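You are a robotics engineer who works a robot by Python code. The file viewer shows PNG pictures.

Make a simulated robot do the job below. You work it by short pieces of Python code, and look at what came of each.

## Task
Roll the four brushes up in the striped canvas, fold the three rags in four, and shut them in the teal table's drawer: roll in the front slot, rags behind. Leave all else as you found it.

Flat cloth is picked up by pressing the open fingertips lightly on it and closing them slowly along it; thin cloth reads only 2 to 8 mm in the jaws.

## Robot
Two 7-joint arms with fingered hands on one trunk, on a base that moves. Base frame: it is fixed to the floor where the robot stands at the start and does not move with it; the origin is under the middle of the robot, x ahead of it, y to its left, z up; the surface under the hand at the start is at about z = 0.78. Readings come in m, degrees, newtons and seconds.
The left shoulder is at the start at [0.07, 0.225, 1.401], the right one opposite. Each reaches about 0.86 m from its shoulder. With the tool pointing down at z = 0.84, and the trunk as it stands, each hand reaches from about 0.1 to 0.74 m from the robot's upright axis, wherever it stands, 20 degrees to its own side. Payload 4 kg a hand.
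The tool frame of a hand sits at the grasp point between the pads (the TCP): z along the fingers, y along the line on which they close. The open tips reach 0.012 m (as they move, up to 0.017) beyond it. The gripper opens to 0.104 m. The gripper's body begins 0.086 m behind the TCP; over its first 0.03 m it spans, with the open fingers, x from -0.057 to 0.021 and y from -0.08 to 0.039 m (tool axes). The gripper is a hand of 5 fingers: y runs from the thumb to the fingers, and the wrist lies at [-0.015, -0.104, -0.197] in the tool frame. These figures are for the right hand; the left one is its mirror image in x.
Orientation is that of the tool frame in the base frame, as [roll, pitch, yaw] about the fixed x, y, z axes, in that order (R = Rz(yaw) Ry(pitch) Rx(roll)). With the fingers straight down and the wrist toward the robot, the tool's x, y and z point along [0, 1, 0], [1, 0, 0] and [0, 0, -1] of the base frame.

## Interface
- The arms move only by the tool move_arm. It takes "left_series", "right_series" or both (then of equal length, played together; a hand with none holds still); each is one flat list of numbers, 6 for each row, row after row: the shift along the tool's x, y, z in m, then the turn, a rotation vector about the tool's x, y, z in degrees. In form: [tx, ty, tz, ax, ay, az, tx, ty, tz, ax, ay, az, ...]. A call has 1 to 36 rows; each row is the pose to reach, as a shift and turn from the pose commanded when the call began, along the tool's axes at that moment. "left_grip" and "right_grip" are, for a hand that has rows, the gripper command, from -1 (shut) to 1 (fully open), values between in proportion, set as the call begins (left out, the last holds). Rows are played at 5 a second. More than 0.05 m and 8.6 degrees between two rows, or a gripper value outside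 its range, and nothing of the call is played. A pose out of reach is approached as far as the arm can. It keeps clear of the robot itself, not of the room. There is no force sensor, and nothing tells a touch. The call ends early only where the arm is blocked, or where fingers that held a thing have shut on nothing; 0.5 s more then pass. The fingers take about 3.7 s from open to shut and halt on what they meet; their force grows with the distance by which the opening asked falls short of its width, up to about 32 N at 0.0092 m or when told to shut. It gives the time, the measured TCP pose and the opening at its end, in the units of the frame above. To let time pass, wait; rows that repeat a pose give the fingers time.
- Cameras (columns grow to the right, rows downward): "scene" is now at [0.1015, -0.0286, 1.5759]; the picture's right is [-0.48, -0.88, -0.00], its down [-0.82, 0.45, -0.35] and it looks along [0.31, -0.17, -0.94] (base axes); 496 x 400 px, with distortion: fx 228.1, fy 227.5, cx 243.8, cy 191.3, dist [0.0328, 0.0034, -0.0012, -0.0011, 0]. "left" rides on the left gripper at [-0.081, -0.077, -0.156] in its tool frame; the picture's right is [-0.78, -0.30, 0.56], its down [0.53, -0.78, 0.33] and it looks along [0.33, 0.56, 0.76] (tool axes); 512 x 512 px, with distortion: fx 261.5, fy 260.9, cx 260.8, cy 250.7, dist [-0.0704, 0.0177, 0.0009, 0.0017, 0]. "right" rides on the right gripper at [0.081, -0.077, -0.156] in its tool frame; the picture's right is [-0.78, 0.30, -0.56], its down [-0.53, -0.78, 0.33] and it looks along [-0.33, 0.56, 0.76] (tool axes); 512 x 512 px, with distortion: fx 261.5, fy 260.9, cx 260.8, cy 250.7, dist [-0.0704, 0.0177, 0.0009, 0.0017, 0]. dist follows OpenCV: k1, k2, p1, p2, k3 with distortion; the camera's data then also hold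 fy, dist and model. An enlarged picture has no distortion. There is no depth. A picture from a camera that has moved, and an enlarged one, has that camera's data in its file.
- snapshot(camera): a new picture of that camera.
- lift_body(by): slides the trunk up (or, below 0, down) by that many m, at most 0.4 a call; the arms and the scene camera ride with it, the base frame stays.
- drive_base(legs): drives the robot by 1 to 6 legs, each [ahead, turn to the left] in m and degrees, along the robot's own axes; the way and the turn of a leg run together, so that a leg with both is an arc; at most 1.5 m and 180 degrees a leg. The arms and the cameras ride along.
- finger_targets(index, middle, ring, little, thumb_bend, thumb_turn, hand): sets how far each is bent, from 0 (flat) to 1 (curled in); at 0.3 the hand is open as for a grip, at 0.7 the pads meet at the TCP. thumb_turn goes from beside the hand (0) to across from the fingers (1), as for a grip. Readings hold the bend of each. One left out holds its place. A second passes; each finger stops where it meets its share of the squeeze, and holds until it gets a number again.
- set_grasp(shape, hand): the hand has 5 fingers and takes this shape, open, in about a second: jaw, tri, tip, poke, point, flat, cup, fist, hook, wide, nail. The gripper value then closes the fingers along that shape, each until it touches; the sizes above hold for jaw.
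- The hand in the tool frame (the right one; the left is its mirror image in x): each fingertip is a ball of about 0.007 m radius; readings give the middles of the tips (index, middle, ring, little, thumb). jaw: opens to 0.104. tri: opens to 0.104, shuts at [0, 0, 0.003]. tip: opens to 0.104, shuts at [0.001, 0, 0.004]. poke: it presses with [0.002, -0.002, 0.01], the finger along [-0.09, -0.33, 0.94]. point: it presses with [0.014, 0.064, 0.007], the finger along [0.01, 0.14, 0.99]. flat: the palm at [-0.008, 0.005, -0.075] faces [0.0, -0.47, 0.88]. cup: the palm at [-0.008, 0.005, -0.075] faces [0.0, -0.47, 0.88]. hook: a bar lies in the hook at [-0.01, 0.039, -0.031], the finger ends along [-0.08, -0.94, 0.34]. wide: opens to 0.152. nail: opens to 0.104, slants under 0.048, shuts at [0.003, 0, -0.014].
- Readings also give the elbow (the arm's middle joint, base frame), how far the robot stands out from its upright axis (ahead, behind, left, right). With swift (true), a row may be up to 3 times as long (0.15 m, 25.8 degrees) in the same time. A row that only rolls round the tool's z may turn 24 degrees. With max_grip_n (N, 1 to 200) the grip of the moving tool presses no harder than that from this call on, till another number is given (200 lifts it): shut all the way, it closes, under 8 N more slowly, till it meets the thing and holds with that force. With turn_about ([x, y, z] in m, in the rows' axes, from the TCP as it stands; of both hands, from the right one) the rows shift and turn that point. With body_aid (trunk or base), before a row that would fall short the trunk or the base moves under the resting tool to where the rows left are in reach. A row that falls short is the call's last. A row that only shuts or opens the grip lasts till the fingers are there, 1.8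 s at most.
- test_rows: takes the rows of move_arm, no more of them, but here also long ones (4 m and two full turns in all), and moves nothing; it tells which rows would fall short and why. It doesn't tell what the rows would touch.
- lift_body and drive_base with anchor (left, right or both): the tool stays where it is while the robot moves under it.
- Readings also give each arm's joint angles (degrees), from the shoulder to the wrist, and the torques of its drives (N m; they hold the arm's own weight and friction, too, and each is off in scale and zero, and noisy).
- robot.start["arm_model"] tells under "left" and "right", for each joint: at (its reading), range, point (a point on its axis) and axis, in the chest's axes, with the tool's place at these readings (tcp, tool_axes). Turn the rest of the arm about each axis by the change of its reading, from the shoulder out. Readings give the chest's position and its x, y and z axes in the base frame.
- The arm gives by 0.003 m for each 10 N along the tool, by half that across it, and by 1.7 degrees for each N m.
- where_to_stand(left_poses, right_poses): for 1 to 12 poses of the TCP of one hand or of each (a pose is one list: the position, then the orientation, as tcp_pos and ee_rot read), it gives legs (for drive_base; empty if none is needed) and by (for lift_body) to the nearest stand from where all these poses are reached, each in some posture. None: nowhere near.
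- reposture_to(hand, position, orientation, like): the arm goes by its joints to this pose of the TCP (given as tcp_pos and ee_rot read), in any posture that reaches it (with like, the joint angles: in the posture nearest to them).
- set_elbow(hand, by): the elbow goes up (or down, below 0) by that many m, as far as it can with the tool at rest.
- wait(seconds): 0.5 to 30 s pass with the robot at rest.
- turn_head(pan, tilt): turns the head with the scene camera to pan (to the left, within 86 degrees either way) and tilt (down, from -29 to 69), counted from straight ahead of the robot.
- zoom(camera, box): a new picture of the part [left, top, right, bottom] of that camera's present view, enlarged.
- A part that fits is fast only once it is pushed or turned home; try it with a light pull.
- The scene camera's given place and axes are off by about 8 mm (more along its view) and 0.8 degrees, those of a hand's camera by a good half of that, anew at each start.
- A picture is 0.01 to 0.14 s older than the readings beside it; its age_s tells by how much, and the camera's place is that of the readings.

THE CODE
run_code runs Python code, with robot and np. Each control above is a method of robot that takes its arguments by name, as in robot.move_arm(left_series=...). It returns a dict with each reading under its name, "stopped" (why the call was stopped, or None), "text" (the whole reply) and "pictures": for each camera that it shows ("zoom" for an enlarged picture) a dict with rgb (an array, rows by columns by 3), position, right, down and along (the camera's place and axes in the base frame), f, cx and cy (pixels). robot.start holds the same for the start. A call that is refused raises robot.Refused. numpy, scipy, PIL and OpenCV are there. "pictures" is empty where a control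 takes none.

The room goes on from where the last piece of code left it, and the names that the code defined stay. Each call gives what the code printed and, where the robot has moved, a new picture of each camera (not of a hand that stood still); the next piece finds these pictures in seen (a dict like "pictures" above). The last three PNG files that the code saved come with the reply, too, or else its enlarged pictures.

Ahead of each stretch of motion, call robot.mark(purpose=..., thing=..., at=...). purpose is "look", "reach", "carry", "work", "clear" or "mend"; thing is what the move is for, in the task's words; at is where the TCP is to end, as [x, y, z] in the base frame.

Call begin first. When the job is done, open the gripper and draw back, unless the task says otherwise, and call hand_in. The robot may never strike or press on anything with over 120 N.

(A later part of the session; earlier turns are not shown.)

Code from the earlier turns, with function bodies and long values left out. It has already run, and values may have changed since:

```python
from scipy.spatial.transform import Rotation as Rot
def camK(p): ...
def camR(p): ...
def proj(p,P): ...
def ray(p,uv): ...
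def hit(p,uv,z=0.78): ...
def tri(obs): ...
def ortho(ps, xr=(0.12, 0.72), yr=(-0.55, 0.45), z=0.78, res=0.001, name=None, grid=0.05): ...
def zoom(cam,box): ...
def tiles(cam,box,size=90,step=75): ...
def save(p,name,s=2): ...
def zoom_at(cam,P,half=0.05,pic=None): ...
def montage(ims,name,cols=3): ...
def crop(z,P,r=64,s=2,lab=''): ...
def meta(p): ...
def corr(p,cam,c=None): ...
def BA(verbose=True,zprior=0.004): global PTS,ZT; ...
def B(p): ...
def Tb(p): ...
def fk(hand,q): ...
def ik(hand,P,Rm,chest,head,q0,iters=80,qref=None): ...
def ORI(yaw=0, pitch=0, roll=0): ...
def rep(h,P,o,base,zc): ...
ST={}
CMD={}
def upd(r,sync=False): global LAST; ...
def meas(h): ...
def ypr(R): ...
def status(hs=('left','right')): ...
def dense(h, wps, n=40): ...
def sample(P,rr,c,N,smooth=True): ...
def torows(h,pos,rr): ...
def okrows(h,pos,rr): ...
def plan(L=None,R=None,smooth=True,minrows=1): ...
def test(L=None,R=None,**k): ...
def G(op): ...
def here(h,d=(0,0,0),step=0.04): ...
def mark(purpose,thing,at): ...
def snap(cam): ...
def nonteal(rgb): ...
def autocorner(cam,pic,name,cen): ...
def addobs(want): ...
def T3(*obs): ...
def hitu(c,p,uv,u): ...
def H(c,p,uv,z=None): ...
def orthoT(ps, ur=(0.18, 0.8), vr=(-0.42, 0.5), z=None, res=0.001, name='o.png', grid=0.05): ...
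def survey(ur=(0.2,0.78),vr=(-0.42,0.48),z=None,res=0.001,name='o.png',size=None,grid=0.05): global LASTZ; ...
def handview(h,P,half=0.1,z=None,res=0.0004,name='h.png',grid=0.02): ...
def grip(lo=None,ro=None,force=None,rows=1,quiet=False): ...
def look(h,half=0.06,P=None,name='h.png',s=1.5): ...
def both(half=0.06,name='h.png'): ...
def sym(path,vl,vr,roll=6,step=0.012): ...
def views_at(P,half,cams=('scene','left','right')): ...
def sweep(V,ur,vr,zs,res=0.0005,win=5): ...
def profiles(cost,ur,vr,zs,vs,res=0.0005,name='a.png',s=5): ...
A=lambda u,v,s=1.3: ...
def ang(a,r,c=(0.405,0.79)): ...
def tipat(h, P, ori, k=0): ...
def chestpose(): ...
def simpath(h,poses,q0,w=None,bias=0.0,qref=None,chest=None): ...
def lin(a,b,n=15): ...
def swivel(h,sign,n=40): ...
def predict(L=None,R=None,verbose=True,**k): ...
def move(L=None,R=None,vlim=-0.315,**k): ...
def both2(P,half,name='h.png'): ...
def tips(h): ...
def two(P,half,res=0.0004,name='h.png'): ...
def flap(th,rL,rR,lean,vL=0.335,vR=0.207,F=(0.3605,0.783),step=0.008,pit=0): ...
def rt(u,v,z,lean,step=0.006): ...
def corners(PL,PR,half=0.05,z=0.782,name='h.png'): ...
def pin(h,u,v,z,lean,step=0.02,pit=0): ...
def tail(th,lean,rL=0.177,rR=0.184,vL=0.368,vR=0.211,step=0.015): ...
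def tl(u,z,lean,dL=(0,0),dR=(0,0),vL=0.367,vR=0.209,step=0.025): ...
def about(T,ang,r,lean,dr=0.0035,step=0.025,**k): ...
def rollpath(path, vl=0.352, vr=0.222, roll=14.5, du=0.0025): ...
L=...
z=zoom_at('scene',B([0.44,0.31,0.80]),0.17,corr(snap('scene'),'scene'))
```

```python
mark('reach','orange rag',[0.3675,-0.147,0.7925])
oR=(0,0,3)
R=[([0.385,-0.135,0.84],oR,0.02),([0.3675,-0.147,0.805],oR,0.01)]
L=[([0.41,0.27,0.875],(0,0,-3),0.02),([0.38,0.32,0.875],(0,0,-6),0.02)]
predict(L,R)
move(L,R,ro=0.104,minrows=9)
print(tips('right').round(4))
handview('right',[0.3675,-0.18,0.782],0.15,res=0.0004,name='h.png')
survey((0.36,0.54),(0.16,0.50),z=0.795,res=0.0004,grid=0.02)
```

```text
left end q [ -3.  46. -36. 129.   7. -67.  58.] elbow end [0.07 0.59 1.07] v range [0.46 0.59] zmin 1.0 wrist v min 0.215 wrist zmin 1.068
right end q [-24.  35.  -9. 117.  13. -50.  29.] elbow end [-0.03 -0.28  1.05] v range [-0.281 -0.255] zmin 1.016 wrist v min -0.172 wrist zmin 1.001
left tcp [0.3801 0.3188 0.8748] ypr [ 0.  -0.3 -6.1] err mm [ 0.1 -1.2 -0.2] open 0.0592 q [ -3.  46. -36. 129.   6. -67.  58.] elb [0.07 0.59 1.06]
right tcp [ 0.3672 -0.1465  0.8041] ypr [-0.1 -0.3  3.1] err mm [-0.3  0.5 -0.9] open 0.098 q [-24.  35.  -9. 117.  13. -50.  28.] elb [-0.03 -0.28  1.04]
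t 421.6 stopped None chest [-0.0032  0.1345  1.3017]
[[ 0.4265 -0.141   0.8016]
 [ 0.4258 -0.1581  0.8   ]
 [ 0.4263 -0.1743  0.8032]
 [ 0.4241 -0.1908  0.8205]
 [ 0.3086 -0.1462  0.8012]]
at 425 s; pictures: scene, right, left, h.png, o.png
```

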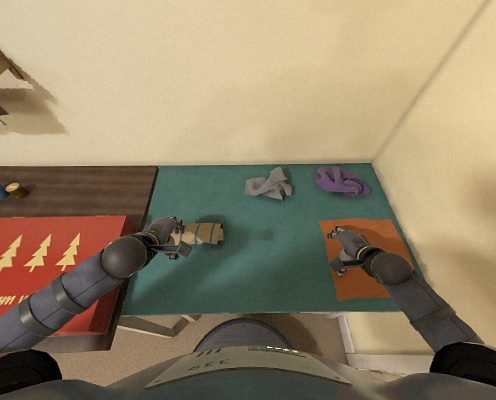

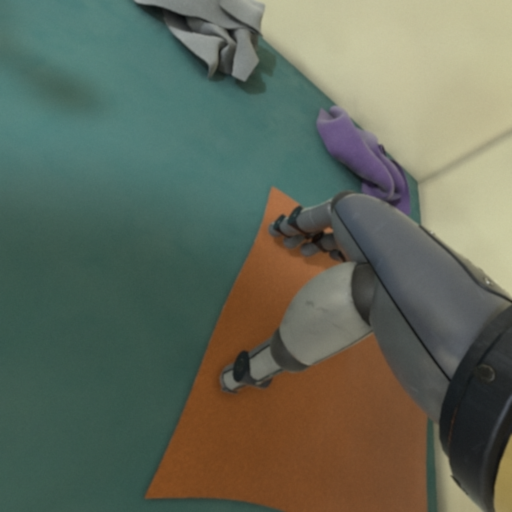

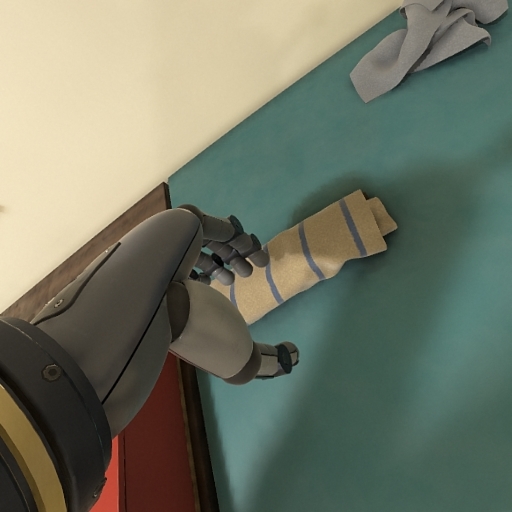

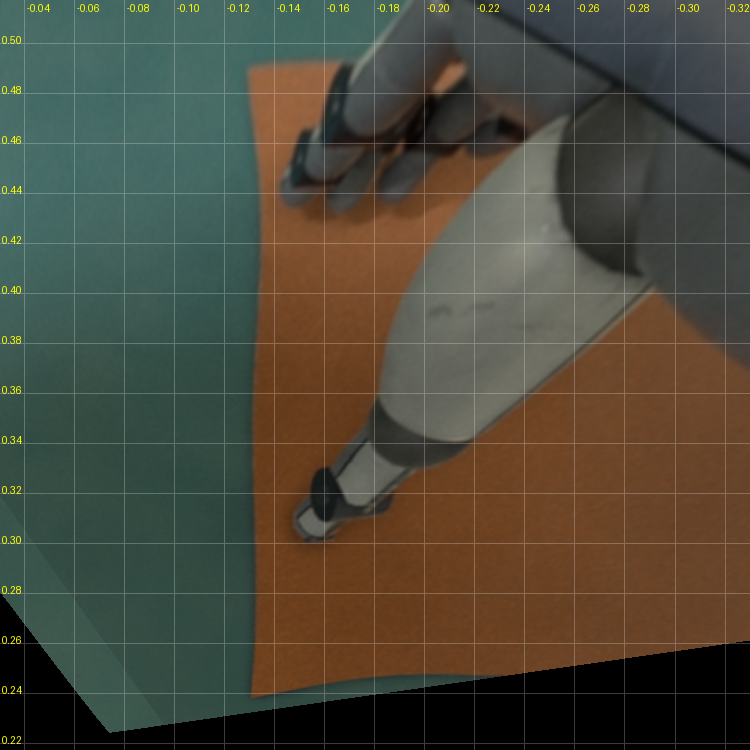

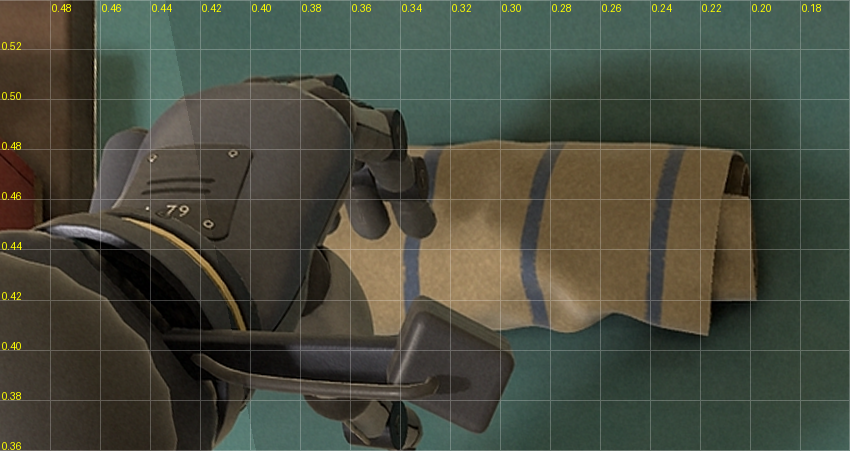

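```python
mark('carry','orange rag',[0.3675,0.058,0.7925])
oR=(0,0,1)
move(R=[([0.3675,-0.147,0.7925],oR,0.005)],quiet=True)
print(tips('right').round(4))
move(R=[([0.3675,0.058,0.7925],oR,0.018)])
print(tips('right').round(4))
survey((0.21,0.53),(-0.22,0.12),z=0.782,res=0.0005,grid=0.02)
```

```text
[[ 0.4274 -0.1413  0.7893]
 [ 0.4268 -0.1585  0.7882]
 [ 0.4272 -0.1746  0.792 ]
 [ 0.4249 -0.1905  0.8098]
 [ 0.3095 -0.1463  0.7889]]
right tcp [0.3686 0.0582 0.7924] ypr [-0.2 -0.4  1.2] err mm [ 1.1  0.2 -0.1] open 0.0983 q [-11.  13. -37. 112. -20. -66.  43.] elb [ 0.02 -0.15  0.98]
t 431.2 stopped None chest [-0.0032  0.1345  1.3019]
[[0.4278 0.0636 0.7898]
 [0.4271 0.0464 0.7888]
 [0.4276 0.0303 0.7925]
 [0.4253 0.0144 0.8104]
 [0.3099 0.0586 0.7894]]
at 431 s; pictures: scene, right, o.png
```

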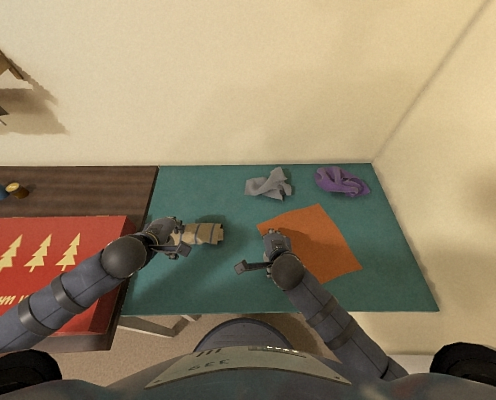

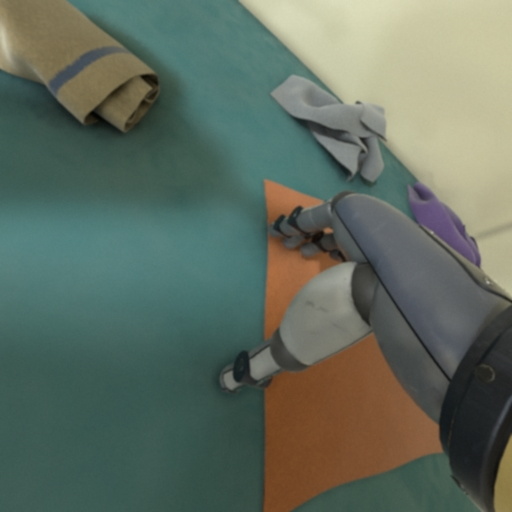

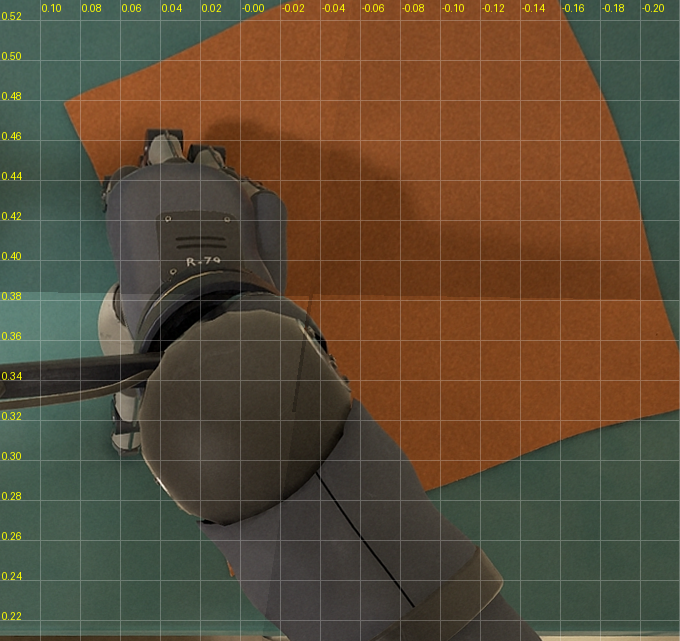

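```python
survey((0.21,0.60),(-0.26,0.12),z=0.782,res=0.0005,grid=0.02)
handview('right',[0.36,0.0,0.782],0.15,res=0.0005,name='h.png')
```

```text
at 431 s; pictures: o.png, h.png
```

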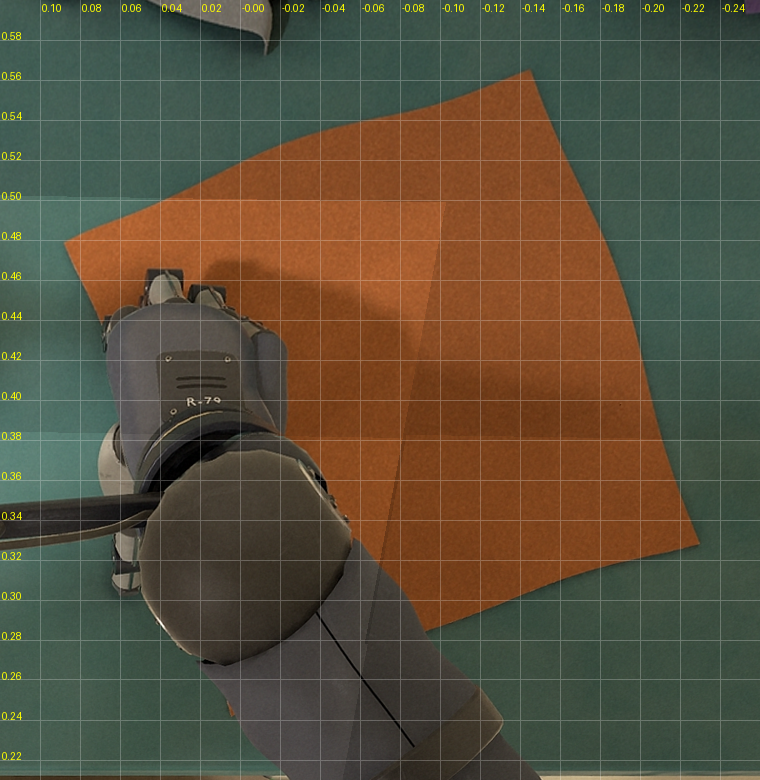

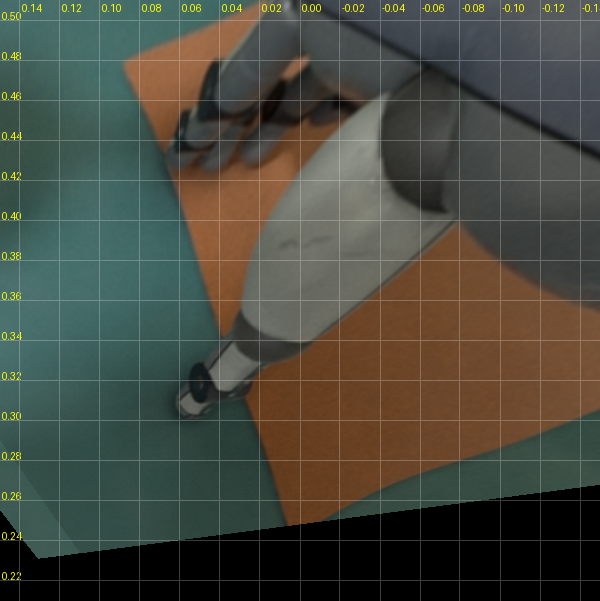

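```python
mark('reach','orange rag',[0.368,0.025,0.791])
oL=(20,-2.5,-6);oR=(20,-2.5,6)
R=[([0.372,0.045,0.812],(2,0,2),0.01),([0.41,-0.08,0.83],(12,-2,5),0.035),([0.441,-0.173,0.808],oR,0.02)]
L=[([0.38,0.31,0.872],(0,0,-6),0.01),([0.372,0.15,0.85],(12,-2,-6),0.035),([0.368,0.025,0.808],oL,0.02)]
predict(L,R)
move(L,R,lo=0.034,ro=0.034)
print(tips('left').round(4),tips('right').round(4))
corners((0.365,0.03),(0.444,-0.18),half=0.07)
```

```text
left end q [  4.  -9. -60.  87. -39. -85.  82.] elbow end [0.1  0.29 0.98] v range [0.29 0.59] zmin 0.972 wrist v min 0.02 wrist zmin 0.998
right end q [ -1.  56. -30. 100.  50. -32.   7.] elbow end [ 0.08 -0.36  1.11] v range [-0.359 -0.156] zmin 0.981 wrist v min -0.245 wrist zmin 0.993
left end q [  4.  -9. -60.  87. -39. -85.  82.] elbow end [0.1  0.29 0.98] v range [0.29 0.59] zmin 0.972 wrist v min 0.02 wrist zmin 0.998
right end q [ -1.  56. -30. 100.  50. -32.   7.] elbow end [ 0.08 -0.36  1.11] v range [-0.359 -0.156] zmin 0.981 wrist v min -0.245 wrist zmin 0.993
Traceback (most recent call last):
  File "code153", line 6, in <module>
    move(L,R,lo=0.034,ro=0.034)
    ~~~~^^^^^^^^^^^^^^^^^^^^^^^
  File "code60", line 28, in move
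    predict(L,R,True,**k);raise RuntimeError('right elbow would come near the wall; nothing moved')
                          ^^^^^^^^^^^^^^^^^^^^^^^^^^^^^^^^^^^^^^^^^^^^^^^^^^^^^^^^^^^^^^^^^^^^^^^^^
RuntimeError: right elbow would come near the wall; nothing moved
at 431 s; pictures: none, as the robot has not moved
```

```python
RNG={h:np.array(robot.start['arm_model'][h]['range']) for h in('left','right')};print(RNG['right'])
```

```text
[[ -66.  170.]
 [ -23.  147.]
 [-147.  147.]
 [   2.  144.]
 [-164.  164.]
 [-115.  115.]
 [-172.  172.]]
at 431 s; pictures: none, as the robot has not moved
```

```python
def family(h,pos,ori,q0=None,n=45):
    c,Rc=chestpose();P=B(pos);Rm=ORI(*ori);q0=np.array(ST[h+'_joint angles'] if q0 is None else q0,float)
    p0,R0_,_,_=fk(h,q0);p0=Rc@p0+c;R0_=Rc@R0_
    rv=Rot.from_matrix(Rm@R0_.T).as_rotvec()
    q1=simpath(h,[(p0+(P-p0)*t,Rot.from_rotvec(rv*t).as_matrix()@R0_) for t in list(np.linspace(0,1,25))+[1,1]],q0)[-1][0]
    Pc=Rc.T@(P-c);Rcm=Rc.T@Rm;out=[]
    for sg in(1,-1):
        q=q1.copy();prev=None;seq=[]
        for i in range(n):
            p,R,pts,axs=fk(h,q);J=np.r_[np.cross(axs,p-pts).T,0.3*axs.T];nv=np.linalg.svd(J)[2][-1]
            nv=nv*(sg*np.sign(nv[2]) if prev is None else np.sign(nv@prev));prev=nv;q=q+nv*4
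            for _ in range(3):
                p,R,pts,axs=fk(h,q);e=np.r_[Pc-p,0.3*Rot.from_matrix(Rcm@R.T).as_rotvec()];J=np.r_[np.cross(axs,p-pts).T,0.3*axs.T];q=q+np.degrees(np.linalg.pinv(J)@e)
            if (q<RNG[h][:,0]+2).any() or (q>RNG[h][:,1]-2).any() or np.linalg.norm(e)>0.003: break
            seq.append((q.copy(),Tb(fk(h,q)[2][3]@Rc.T+c)))
        out=seq[::-1] if sg==1 else out+[(q1,Tb(fk(h,q1)[2][3]@Rc.T+c))]+seq
    return out
def jpath(h,q1,q0=None):
    c,Rc=chestpose();q0=np.array(ST[h+'_joint angles'] if q0 is None else q0,float);o=[]
    for t in np.linspace(0,1,11):
        p,R,pts,_=fk(h,q0+(q1-q0)*t);o.append(np.r_[Tb(Rc@p+c),Tb(Rc@pts[3]+c)])
    return np.array(o)
def repo(h,pos,ori,ev,go=True):
    F=[f for f in family(h,pos,ori) if f[1][2]<1.2];q,e=min(F,key=lambda f:abs(f[1][1]-ev))
    J=jpath(h,q);print('q',q.round(),'elbow',e.round(3),'tcp zmin',J[:,2].min().round(3),'elbow vmin',J[:,4].min().round(3))
    if not go: print(J.round(3));return q
    assert h=='left' or J[:,4].min()>-0.32
    r=upd(robot.reposture_to(hand=h,position=[float(x) for x in B(pos)],orientation=[float(x) for x in Rot.from_matrix(ORI(*ori)).as_euler('xyz',degrees=True)],like=[float(x) for x in q]),True)
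    CMD[h]=(B(pos),ORI(*ori)) if np.linalg.norm(meas(h)[0]-B(pos))<0.005 else meas(h)
    status((h,));return r
for q,e in family('right',[0.441,-0.173,0.84],oR)[::4]: print(q.round(),e.round(3))
repo('right',[0.441,-0.173,0.84],oR,-0.2,go=False)
```

```text
[ 18. -21.  55. 105.  13. -93. -72.] [0.173 0.012 1.006]
[ 11. -16.  47. 105.  19. -90. -64.] [ 0.143 -0.015  0.989]
[  5. -10.  38. 105.  25. -87. -56.] [ 0.113 -0.048  0.978]
[  0.  -2.  31. 105.  31. -83. -47.] [ 0.086 -0.087  0.972]
[ -4.   6.  23. 105.  36. -77. -39.] [ 0.064 -0.13   0.974]
[ -7.  14.  16. 105.  41. -71. -31.] [ 0.048 -0.177  0.983]
[ -9.  23.   9. 105.  45. -64. -24.] [ 0.039 -0.224  1.001]
[-10.  32.   2. 105.  48. -57. -16.] [ 0.037 -0.268  1.024]
[-10.  41.  -6. 105.  51. -50.  -8.] [ 0.044 -0.307  1.053]
[ -8.  50. -14. 105.  52. -43.  -1.] [ 0.056 -0.339  1.084]
[ -4.  57. -23. 105.  51. -37.   7.] [ 0.072 -0.362  1.114]
[  2.  62. -34. 105.  50. -32.  15.] [ 0.089 -0.378  1.14 ]
[ 10.  66. -44. 105.  47. -28.  22.] [ 0.104 -0.387  1.161]
[ 18.  69. -55. 105.  44. -25.  29.] [ 0.117 -0.393  1.177]
[ 26.  71. -66. 105.  41. -22.  35.] [ 0.129 -0.396  1.191]
[ 35.  71. -77. 105.  36. -20.  42.] [ 0.14  -0.398  1.204]
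[ 43.  72. -87. 105.  32. -19.  49.] [ 0.15  -0.398  1.214]
[ 52.  72. -97. 105.  26. -17.  57.] [ 0.159 -0.398  1.224]
[  59.   71. -106.  105.   20.  -16.   65.] [ 0.169 -0.397  1.234]
[  66.   70. -115.  105.   13.  -16.   74.] [ 0.179 -0.396  1.243]
[  73.   69. -123.  105.    6.  -15.   84.] [ 0.189 -0.394  1.252]
[  78.   68. -130.  105.   -2.  -15.   94.] [ 0.199 -0.391  1.261]
q [ -8.  19.  13. 105.  43. -68. -28.] elbow [ 0.042 -0.2    0.991] tcp zmin 0.78 elbow vmin -0.2
[[ 0.368  0.058  0.792  0.019 -0.154  0.981]
 [ 0.375  0.032  0.785  0.022 -0.158  0.981]
 [ 0.382  0.007  0.781  0.025 -0.163  0.982]
 [ 0.389 -0.017  0.78   0.028 -0.167  0.983]
 [ 0.396 -0.04   0.781  0.03  -0.172  0.984]
 [ 0.403 -0.062  0.785  0.032 -0.177  0.985]
 [ 0.41  -0.085  0.791  0.035 -0.182  0.986]
 [ 0.417 -0.107  0.8    0.037 -0.186  0.987]
 [ 0.425 -0.128  0.811  0.039 -0.191  0.988]
 [ 0.433 -0.151  0.824  0.04  -0.196  0.99 ]
 [ 0.441 -0.173  0.84   0.042 -0.2    0.991]]
at 431 s; pictures: none, as the robot has not moved
```

```python
mark('reach','orange rag',[0.441,-0.173,0.791])
move(R=[([0.369,0.054,0.81],(0,0,1),0.01),([0.375,0.03,0.85],(3,0,2),0.03)],L=[([0.38,0.31,0.874],(0,0,-6),0.01),([0.378,0.27,0.87],(3,0,-6),0.03)],lo=0.034,ro=0.034,quiet=True)
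repo('right',[0.441,-0.173,0.845],oR,-0.19)
L=[([0.372,0.12,0.845],(14,-2,-6),0.035),([0.368,0.025,0.808],oL,0.02)]
R=[([0.441,-0.173,0.825],oR,0.035),([0.441,-0.173,0.808],oR,0.02)]
move(L,R,lo=0.034,ro=0.034)
print(tips('left').round(4),tips('right').round(4))
corners((0.365,0.03),(0.444,-0.18),half=0.07)
```

```text
q [ -7.  17.  14. 106.  43. -70. -28.] elbow [ 0.044 -0.194  0.989] tcp zmin 0.828 elbow vmin -0.194
right tcp [ 0.4409 -0.1732  0.8446] ypr [20.2 -2.6  6.1] err mm [-0.1 -0.2 -0.4] open 0.0341 q [ -8.  19.  13. 106.  44. -68. -27.] elb [ 0.04 -0.2   0.99]
t 434.8 stopped None chest [-0.0031  0.1345  1.3018]
left tcp [0.3677 0.0248 0.8076] ypr [19.8 -2.4 -6. ] err mm [-0.3 -0.2 -0.4] open 0.035 q [ 12.  -5. -69.  87. -30. -90.  89.] elb [0.14 0.31 0.98]
right tcp [ 0.4411 -0.1728  0.808 ] ypr [20.1 -2.5  6. ] err mm [0.1 0.2 0. ] open 0.0341 q [ -8.  18.  12. 100.  44. -63. -31.] elb [ 0.04 -0.19  0.99]
t 437.6 stopped None chest [-0.0033  0.1342  1.302 ]
[[0.3924 0.0262 0.806 ]
 [0.3872 0.0432 0.804 ]
 [0.3811 0.0594 0.805 ]
 [0.3785 0.0756 0.8155]
 [0.3447 0.0162 0.8037]] [[ 0.4613 -0.1587  0.8051]
 [ 0.4674 -0.1743  0.804 ]
 [ 0.4737 -0.1903  0.8057]
 [ 0.4812 -0.2056  0.8164]
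 [ 0.4181 -0.1813  0.8042]]
at 438 s; pictures: scene, right, left, h.png
```

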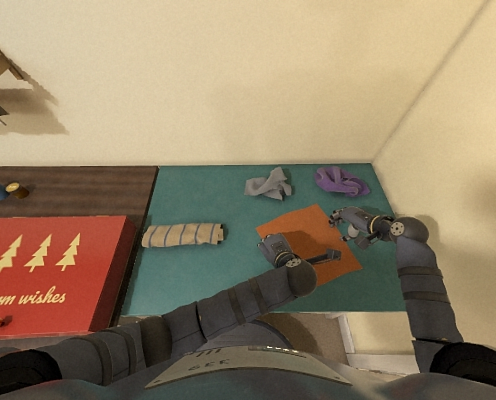

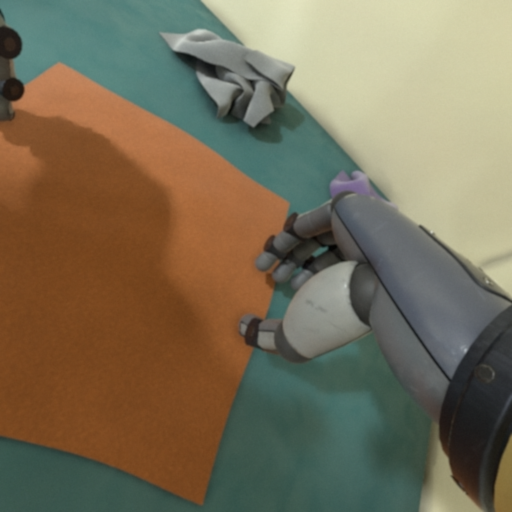

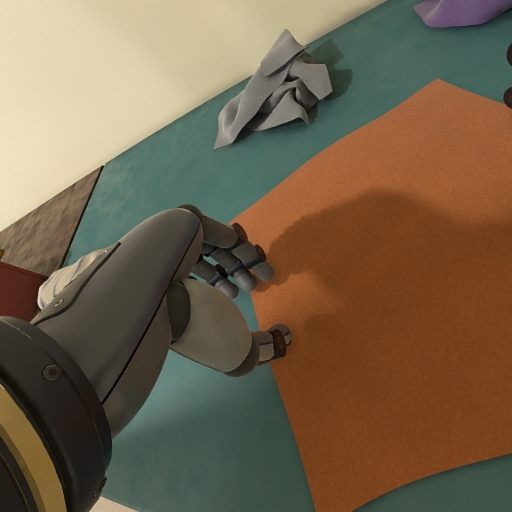

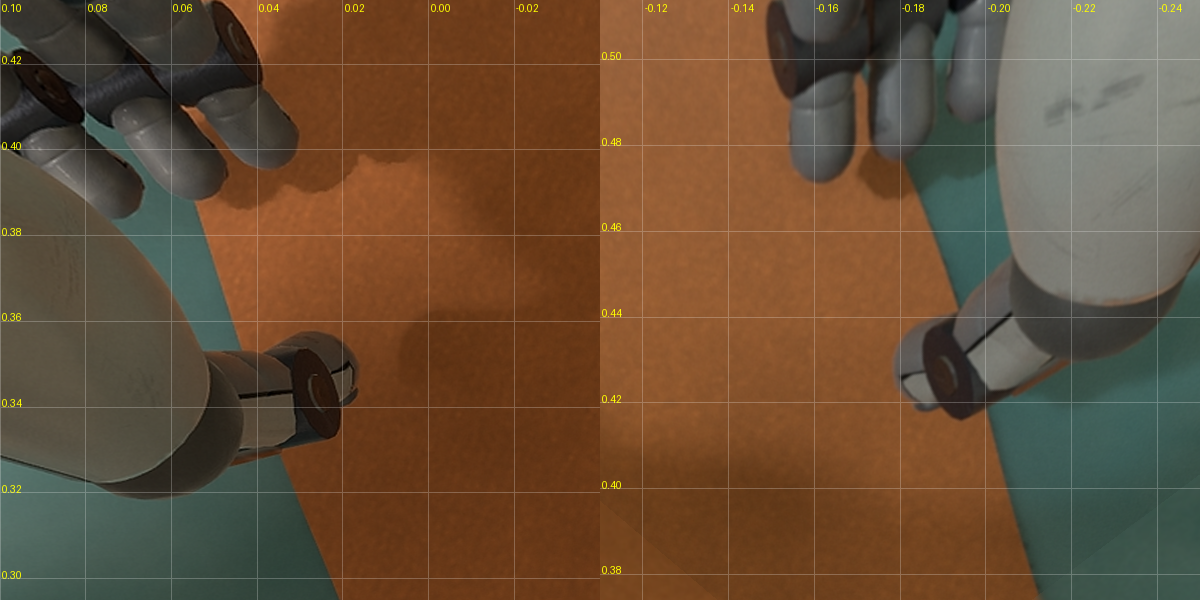

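```python
move(L=[([0.3685,0.025,0.7912],oL,0.006)],R=[([0.4415,-0.173,0.791],oR,0.006)],quiet=True)
print(tips('left').round(4)[:,2],tips('right').round(4)[:,2])
mark('work','orange rag',[0.42,0.09,0.80])
grip(lo=0,ro=0,force=12)
both(0.07)
```

```text
[0.7919 0.7898 0.7908 0.8013 0.7896] [0.7906 0.7896 0.7913 0.8021 0.7897]
left open 0.0 err [-0.3 -1.   2.6] tips [[-6.9, -2.9, 2.1], [10.8, 4.0, 4.4], [28.2, -0.4, 0.6], [42.9, 2.2, -10.9], [1.2, -9.2, 2.6]] t 441.1
right open 0.0 err [0.4 0.6 2.9] tips [[5.9, 3.1, 3.0], [-10.9, 2.3, 3.7], [-27.6, -0.1, -0.6], [-43.1, 2.3, -11.7], [-0.3, -10.2, 4.1]] t 441.1
at 441 s; pictures: scene, right, left, h.png
```

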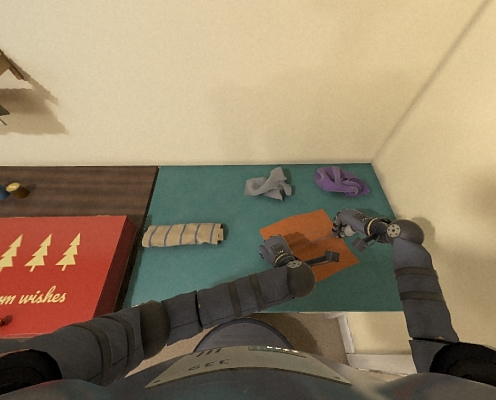

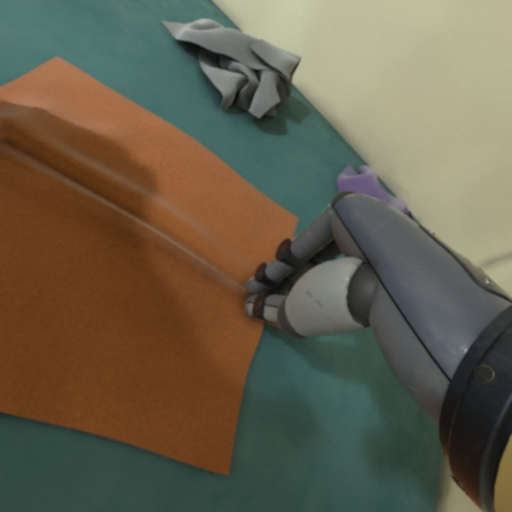

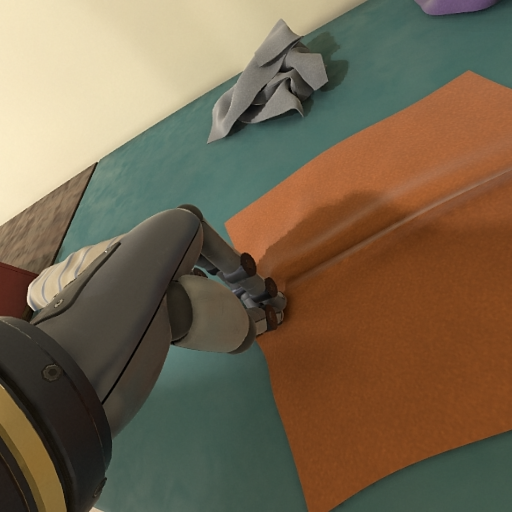

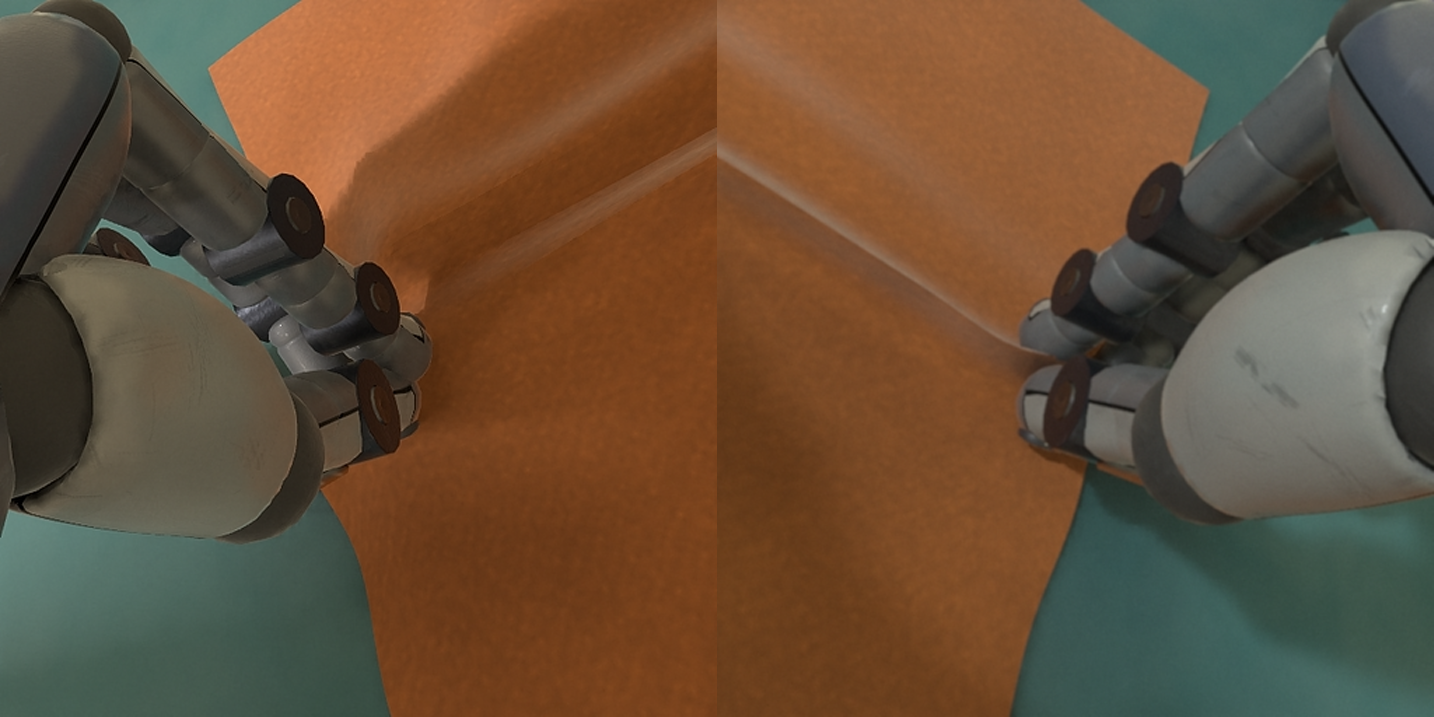

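```python
move(L=[([0.3685,0.025,0.818],oL,0.006)],R=[([0.4415,-0.173,0.818],oR,0.006)])
print(ST['left_fingertips'],ST['right_fingertips'])
both(0.09)
```

```text
left tcp [0.3683 0.0245 0.8176] ypr [19.7 -2.4 -6. ] err mm [-0.2 -0.5 -0.4] open 0.0 q [ 25.  -2. -83.  89. -15. -97. 102.] elb [0.21 0.33 1.  ]
right tcp [ 0.4416 -0.1729  0.8174] ypr [20.1 -2.5  6. ] err mm [ 0.1  0.1 -0.6] open 0.0 q [ -8.  18.  12. 102.  44. -64. -30.] elb [ 0.04 -0.2   0.99]
t 442.7 stopped None chest [-0.0031  0.1343  1.3021]
[[-0.0069, -0.0029, 0.0021], [0.0103, 0.0042, 0.0055], [0.0282, -0.0004, 0.0006], [0.0429, 0.0022, -0.0109], [0.0017, -0.0088, 0.0029]] [[0.0059, 0.0031, 0.003], [-0.011, 0.0006, 0.0048], [-0.0276, -0.0001, -0.0006], [-0.0431, 0.0023, -0.0117], [-0.0003, -0.0102, 0.0041]]
at 443 s; pictures: scene, right, left, h.png
```

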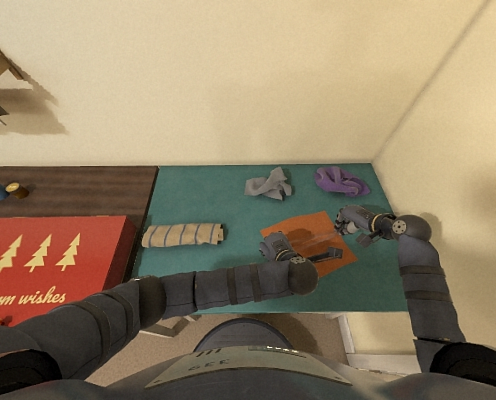

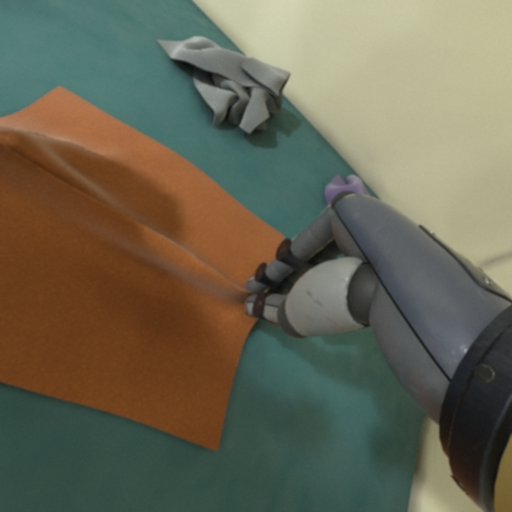

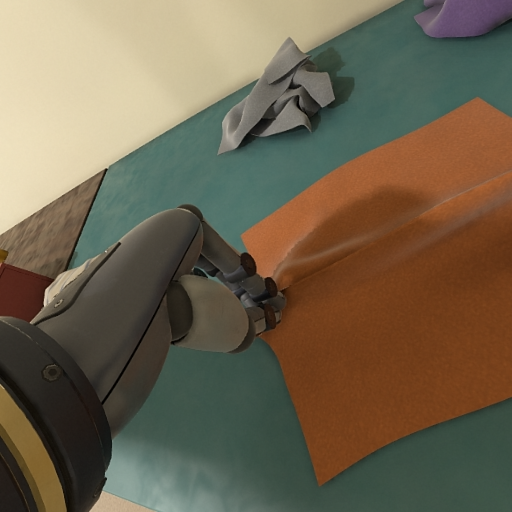

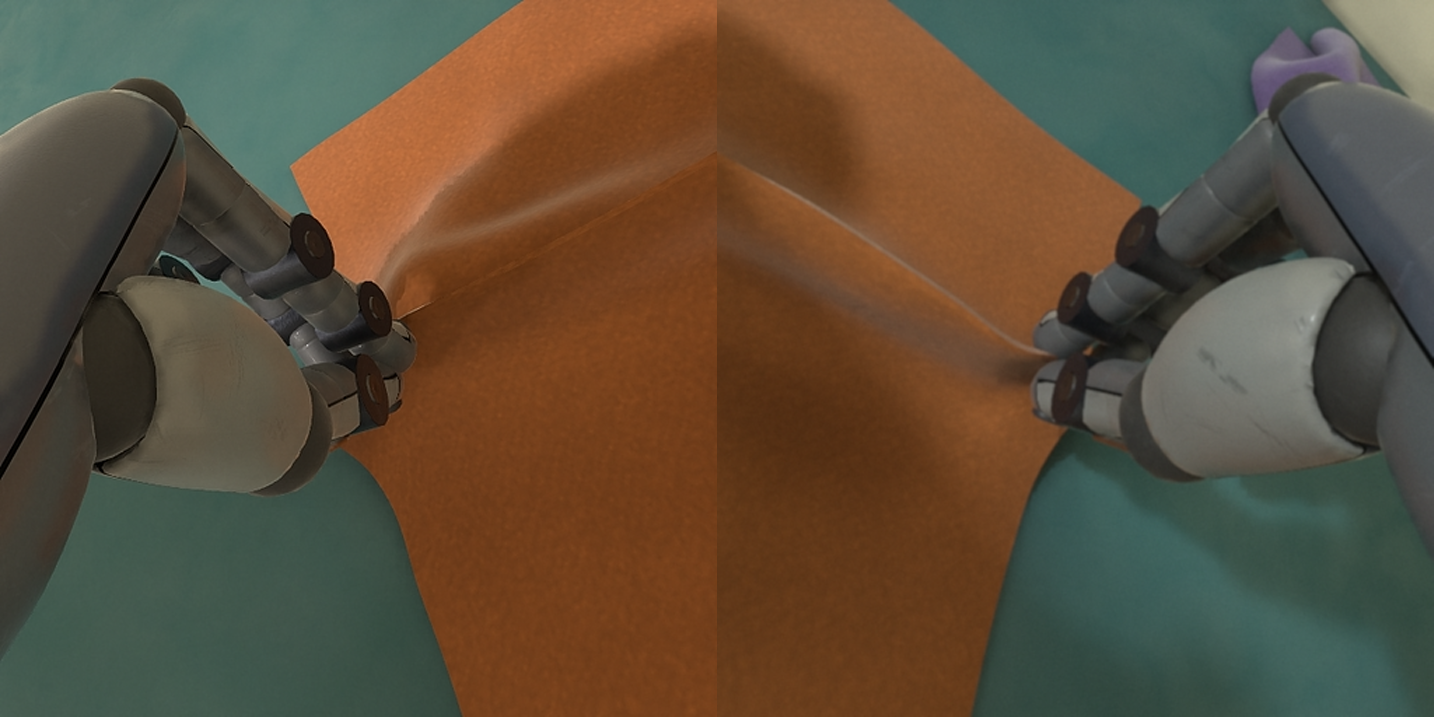

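```python
def pair(c,z,yaw,pitch,sep=0.211,step=0.02,roll=6):
    e=np.array([-np.sin(np.radians(yaw)),np.cos(np.radians(yaw))])*sep/2
    return ([c[0]+e[0],c[1]+e[1],z],(yaw,pitch,-roll),step),([c[0]-e[0],c[1]-e[1],z],(yaw,pitch,roll),step)
def mv2(W,**k): return move(L=[w[0] for w in W],R=[w[1] for w in W],**k)
W=[pair((0.405,-0.074),0.87,20,-2,step=0.015),pair((0.395,-0.065),0.915,17,-2,step=0.015),pair((0.33,-0.005),0.925,0,0,step=0.018)]
predict([w[0] for w in W],[w[1] for w in W])
mv2(W)
z=zoom_at('scene',B([0.33,-0.005,0.87]),0.17,corr(snap('scene'),'scene'));save(z,'h.png',1.5)
both2([0.33,-0.005,0.87],0.13,'g.png')
```

```text
left end q [  30.   16.  -81.  126.   -4. -104.   83.] elbow end [0.23 0.43 1.02] v range [0.326 0.432] zmin 1.006 wrist v min 0.02 wrist zmin 1.015
right end q [-26.   6.  11. 142.  18. -80.   0.] elbow end [-0.06 -0.13  1.  ] v range [-0.211 -0.129] zmin 0.99 wrist v min -0.245 wrist zmin 1.014
left tcp [0.3297 0.1003 0.9249] ypr [ 0.3  0.2 -5.9] err mm [-0.3 -0.2 -0.1] open 0.0 q [  32.   16.  -82.  126.   -2. -104.   86.] elb [0.24 0.43 1.03]
right tcp [ 0.3303 -0.1105  0.9252] ypr [-0.1 -0.1  6. ] err mm [ 0.3 -0.   0.2] open 0.0 q [-27.  12.   9. 142.  18. -77.   7.] elb [-0.06 -0.16  1.01]
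t 445.9 stopped None chest [-0.0029  0.134   1.3016]
at 448 s; pictures: scene, right, left, h.png, g.png
```

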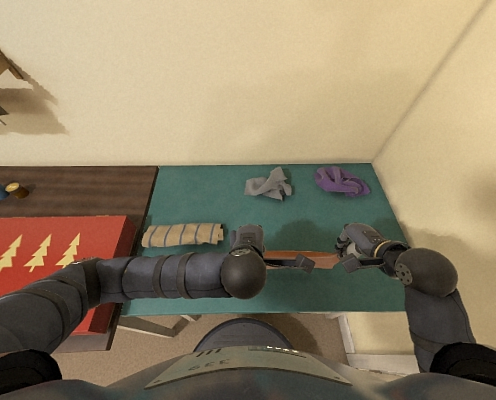

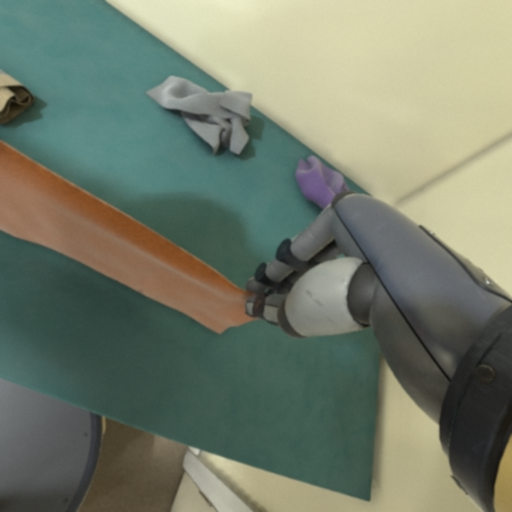

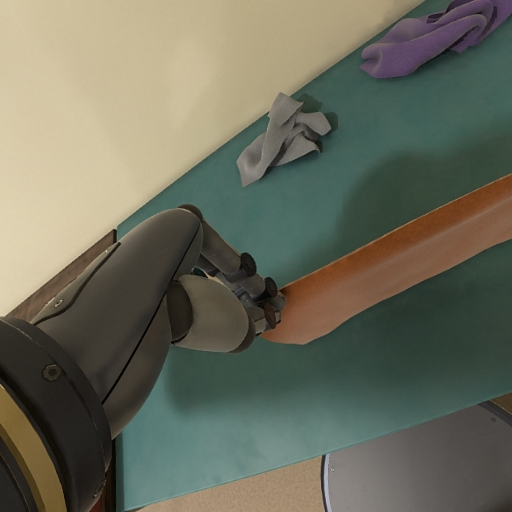

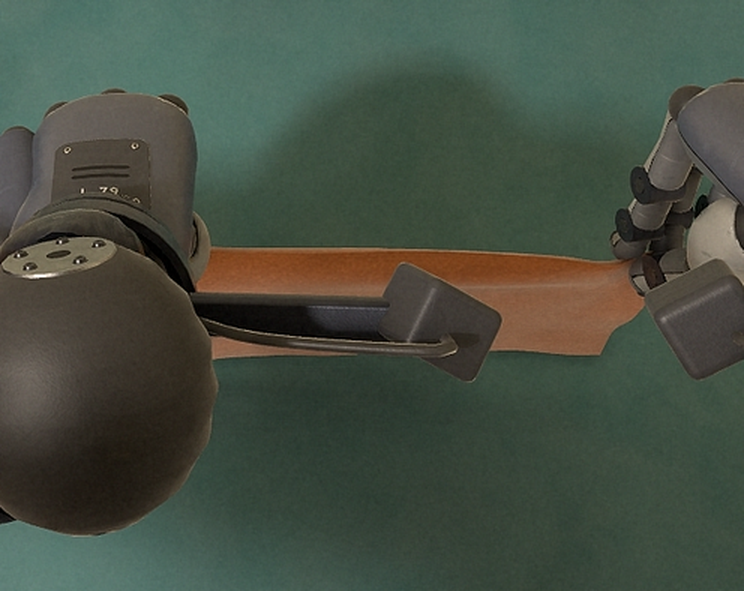

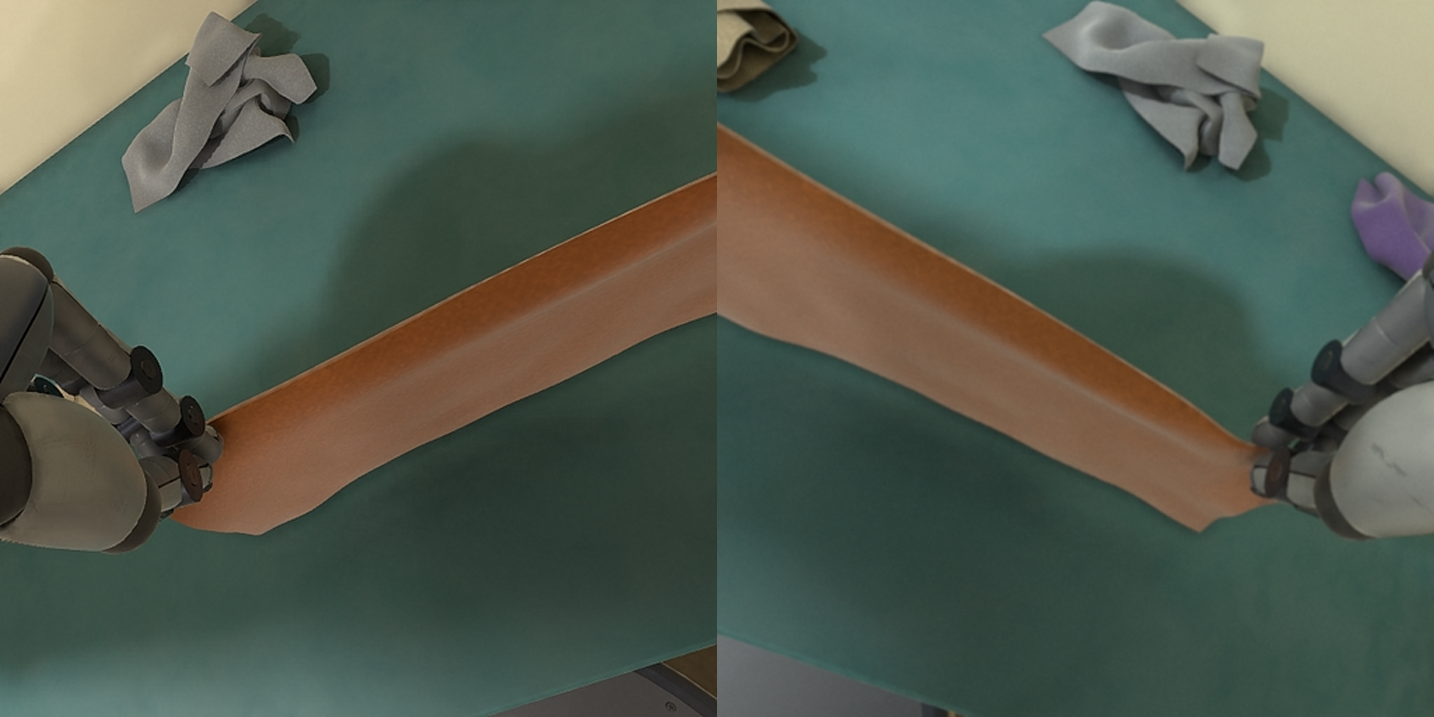

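```python
W=[pair((0.352,-0.005),0.905,0,3,step=0.015),pair((0.395,-0.005),0.865,0,12,step=0.015),pair((0.44,-0.005),0.826,0,22,step=0.015),pair((0.475,-0.005),0.80,0,30,step=0.012)]
predict([w[0] for w in W],[w[1] for w in W])
mv2(W)
print(tips('left').round(4)[:,2],tips('right').round(4)[:,2])
survey((0.30,0.53),(-0.17,0.17),z=0.783,res=0.0005,grid=0.02)
both2([0.44,-0.005,0.79],0.13,'g.png')
```

```text
left end q [ 42.   7. -66.  70.  37. -77.  58.] elbow end [0.29 0.38 1.06] v range [0.38  0.438] zmin 1.03 wrist v min 0.136 wrist zmin 1.021
right end q [ 16.  11.  -4.  83.  17. -91.   6.] elbow end [ 0.17 -0.16  1.  ] v range [-0.168 -0.155] zmin 0.98 wrist v min -0.146 wrist zmin 1.021
left tcp [0.4745 0.1001 0.8001] ypr [-0.1 29.9 -5.8] err mm [-0.5 -0.4  0.1] open 0.0 q [ 41.   6. -65.  70.  36. -78.  58.] elb [0.29 0.38 1.06]
right tcp [ 0.475  -0.1105  0.7998] ypr [ 0.1 30.   6. ] err mm [ 0.  -0.  -0.2] open 0.0 q [ 16.  14.  -7.  83.  20. -90.   8.] elb [ 0.17 -0.17  1.  ]
t 451.4 stopped None chest [-0.0032  0.1346  1.3025]
[0.8003 0.7924 0.7973 0.8047 0.8018] [0.7962 0.7944 0.7979 0.8048 0.8007]
at 451 s; pictures: scene, right, left, o.png, g.png
```

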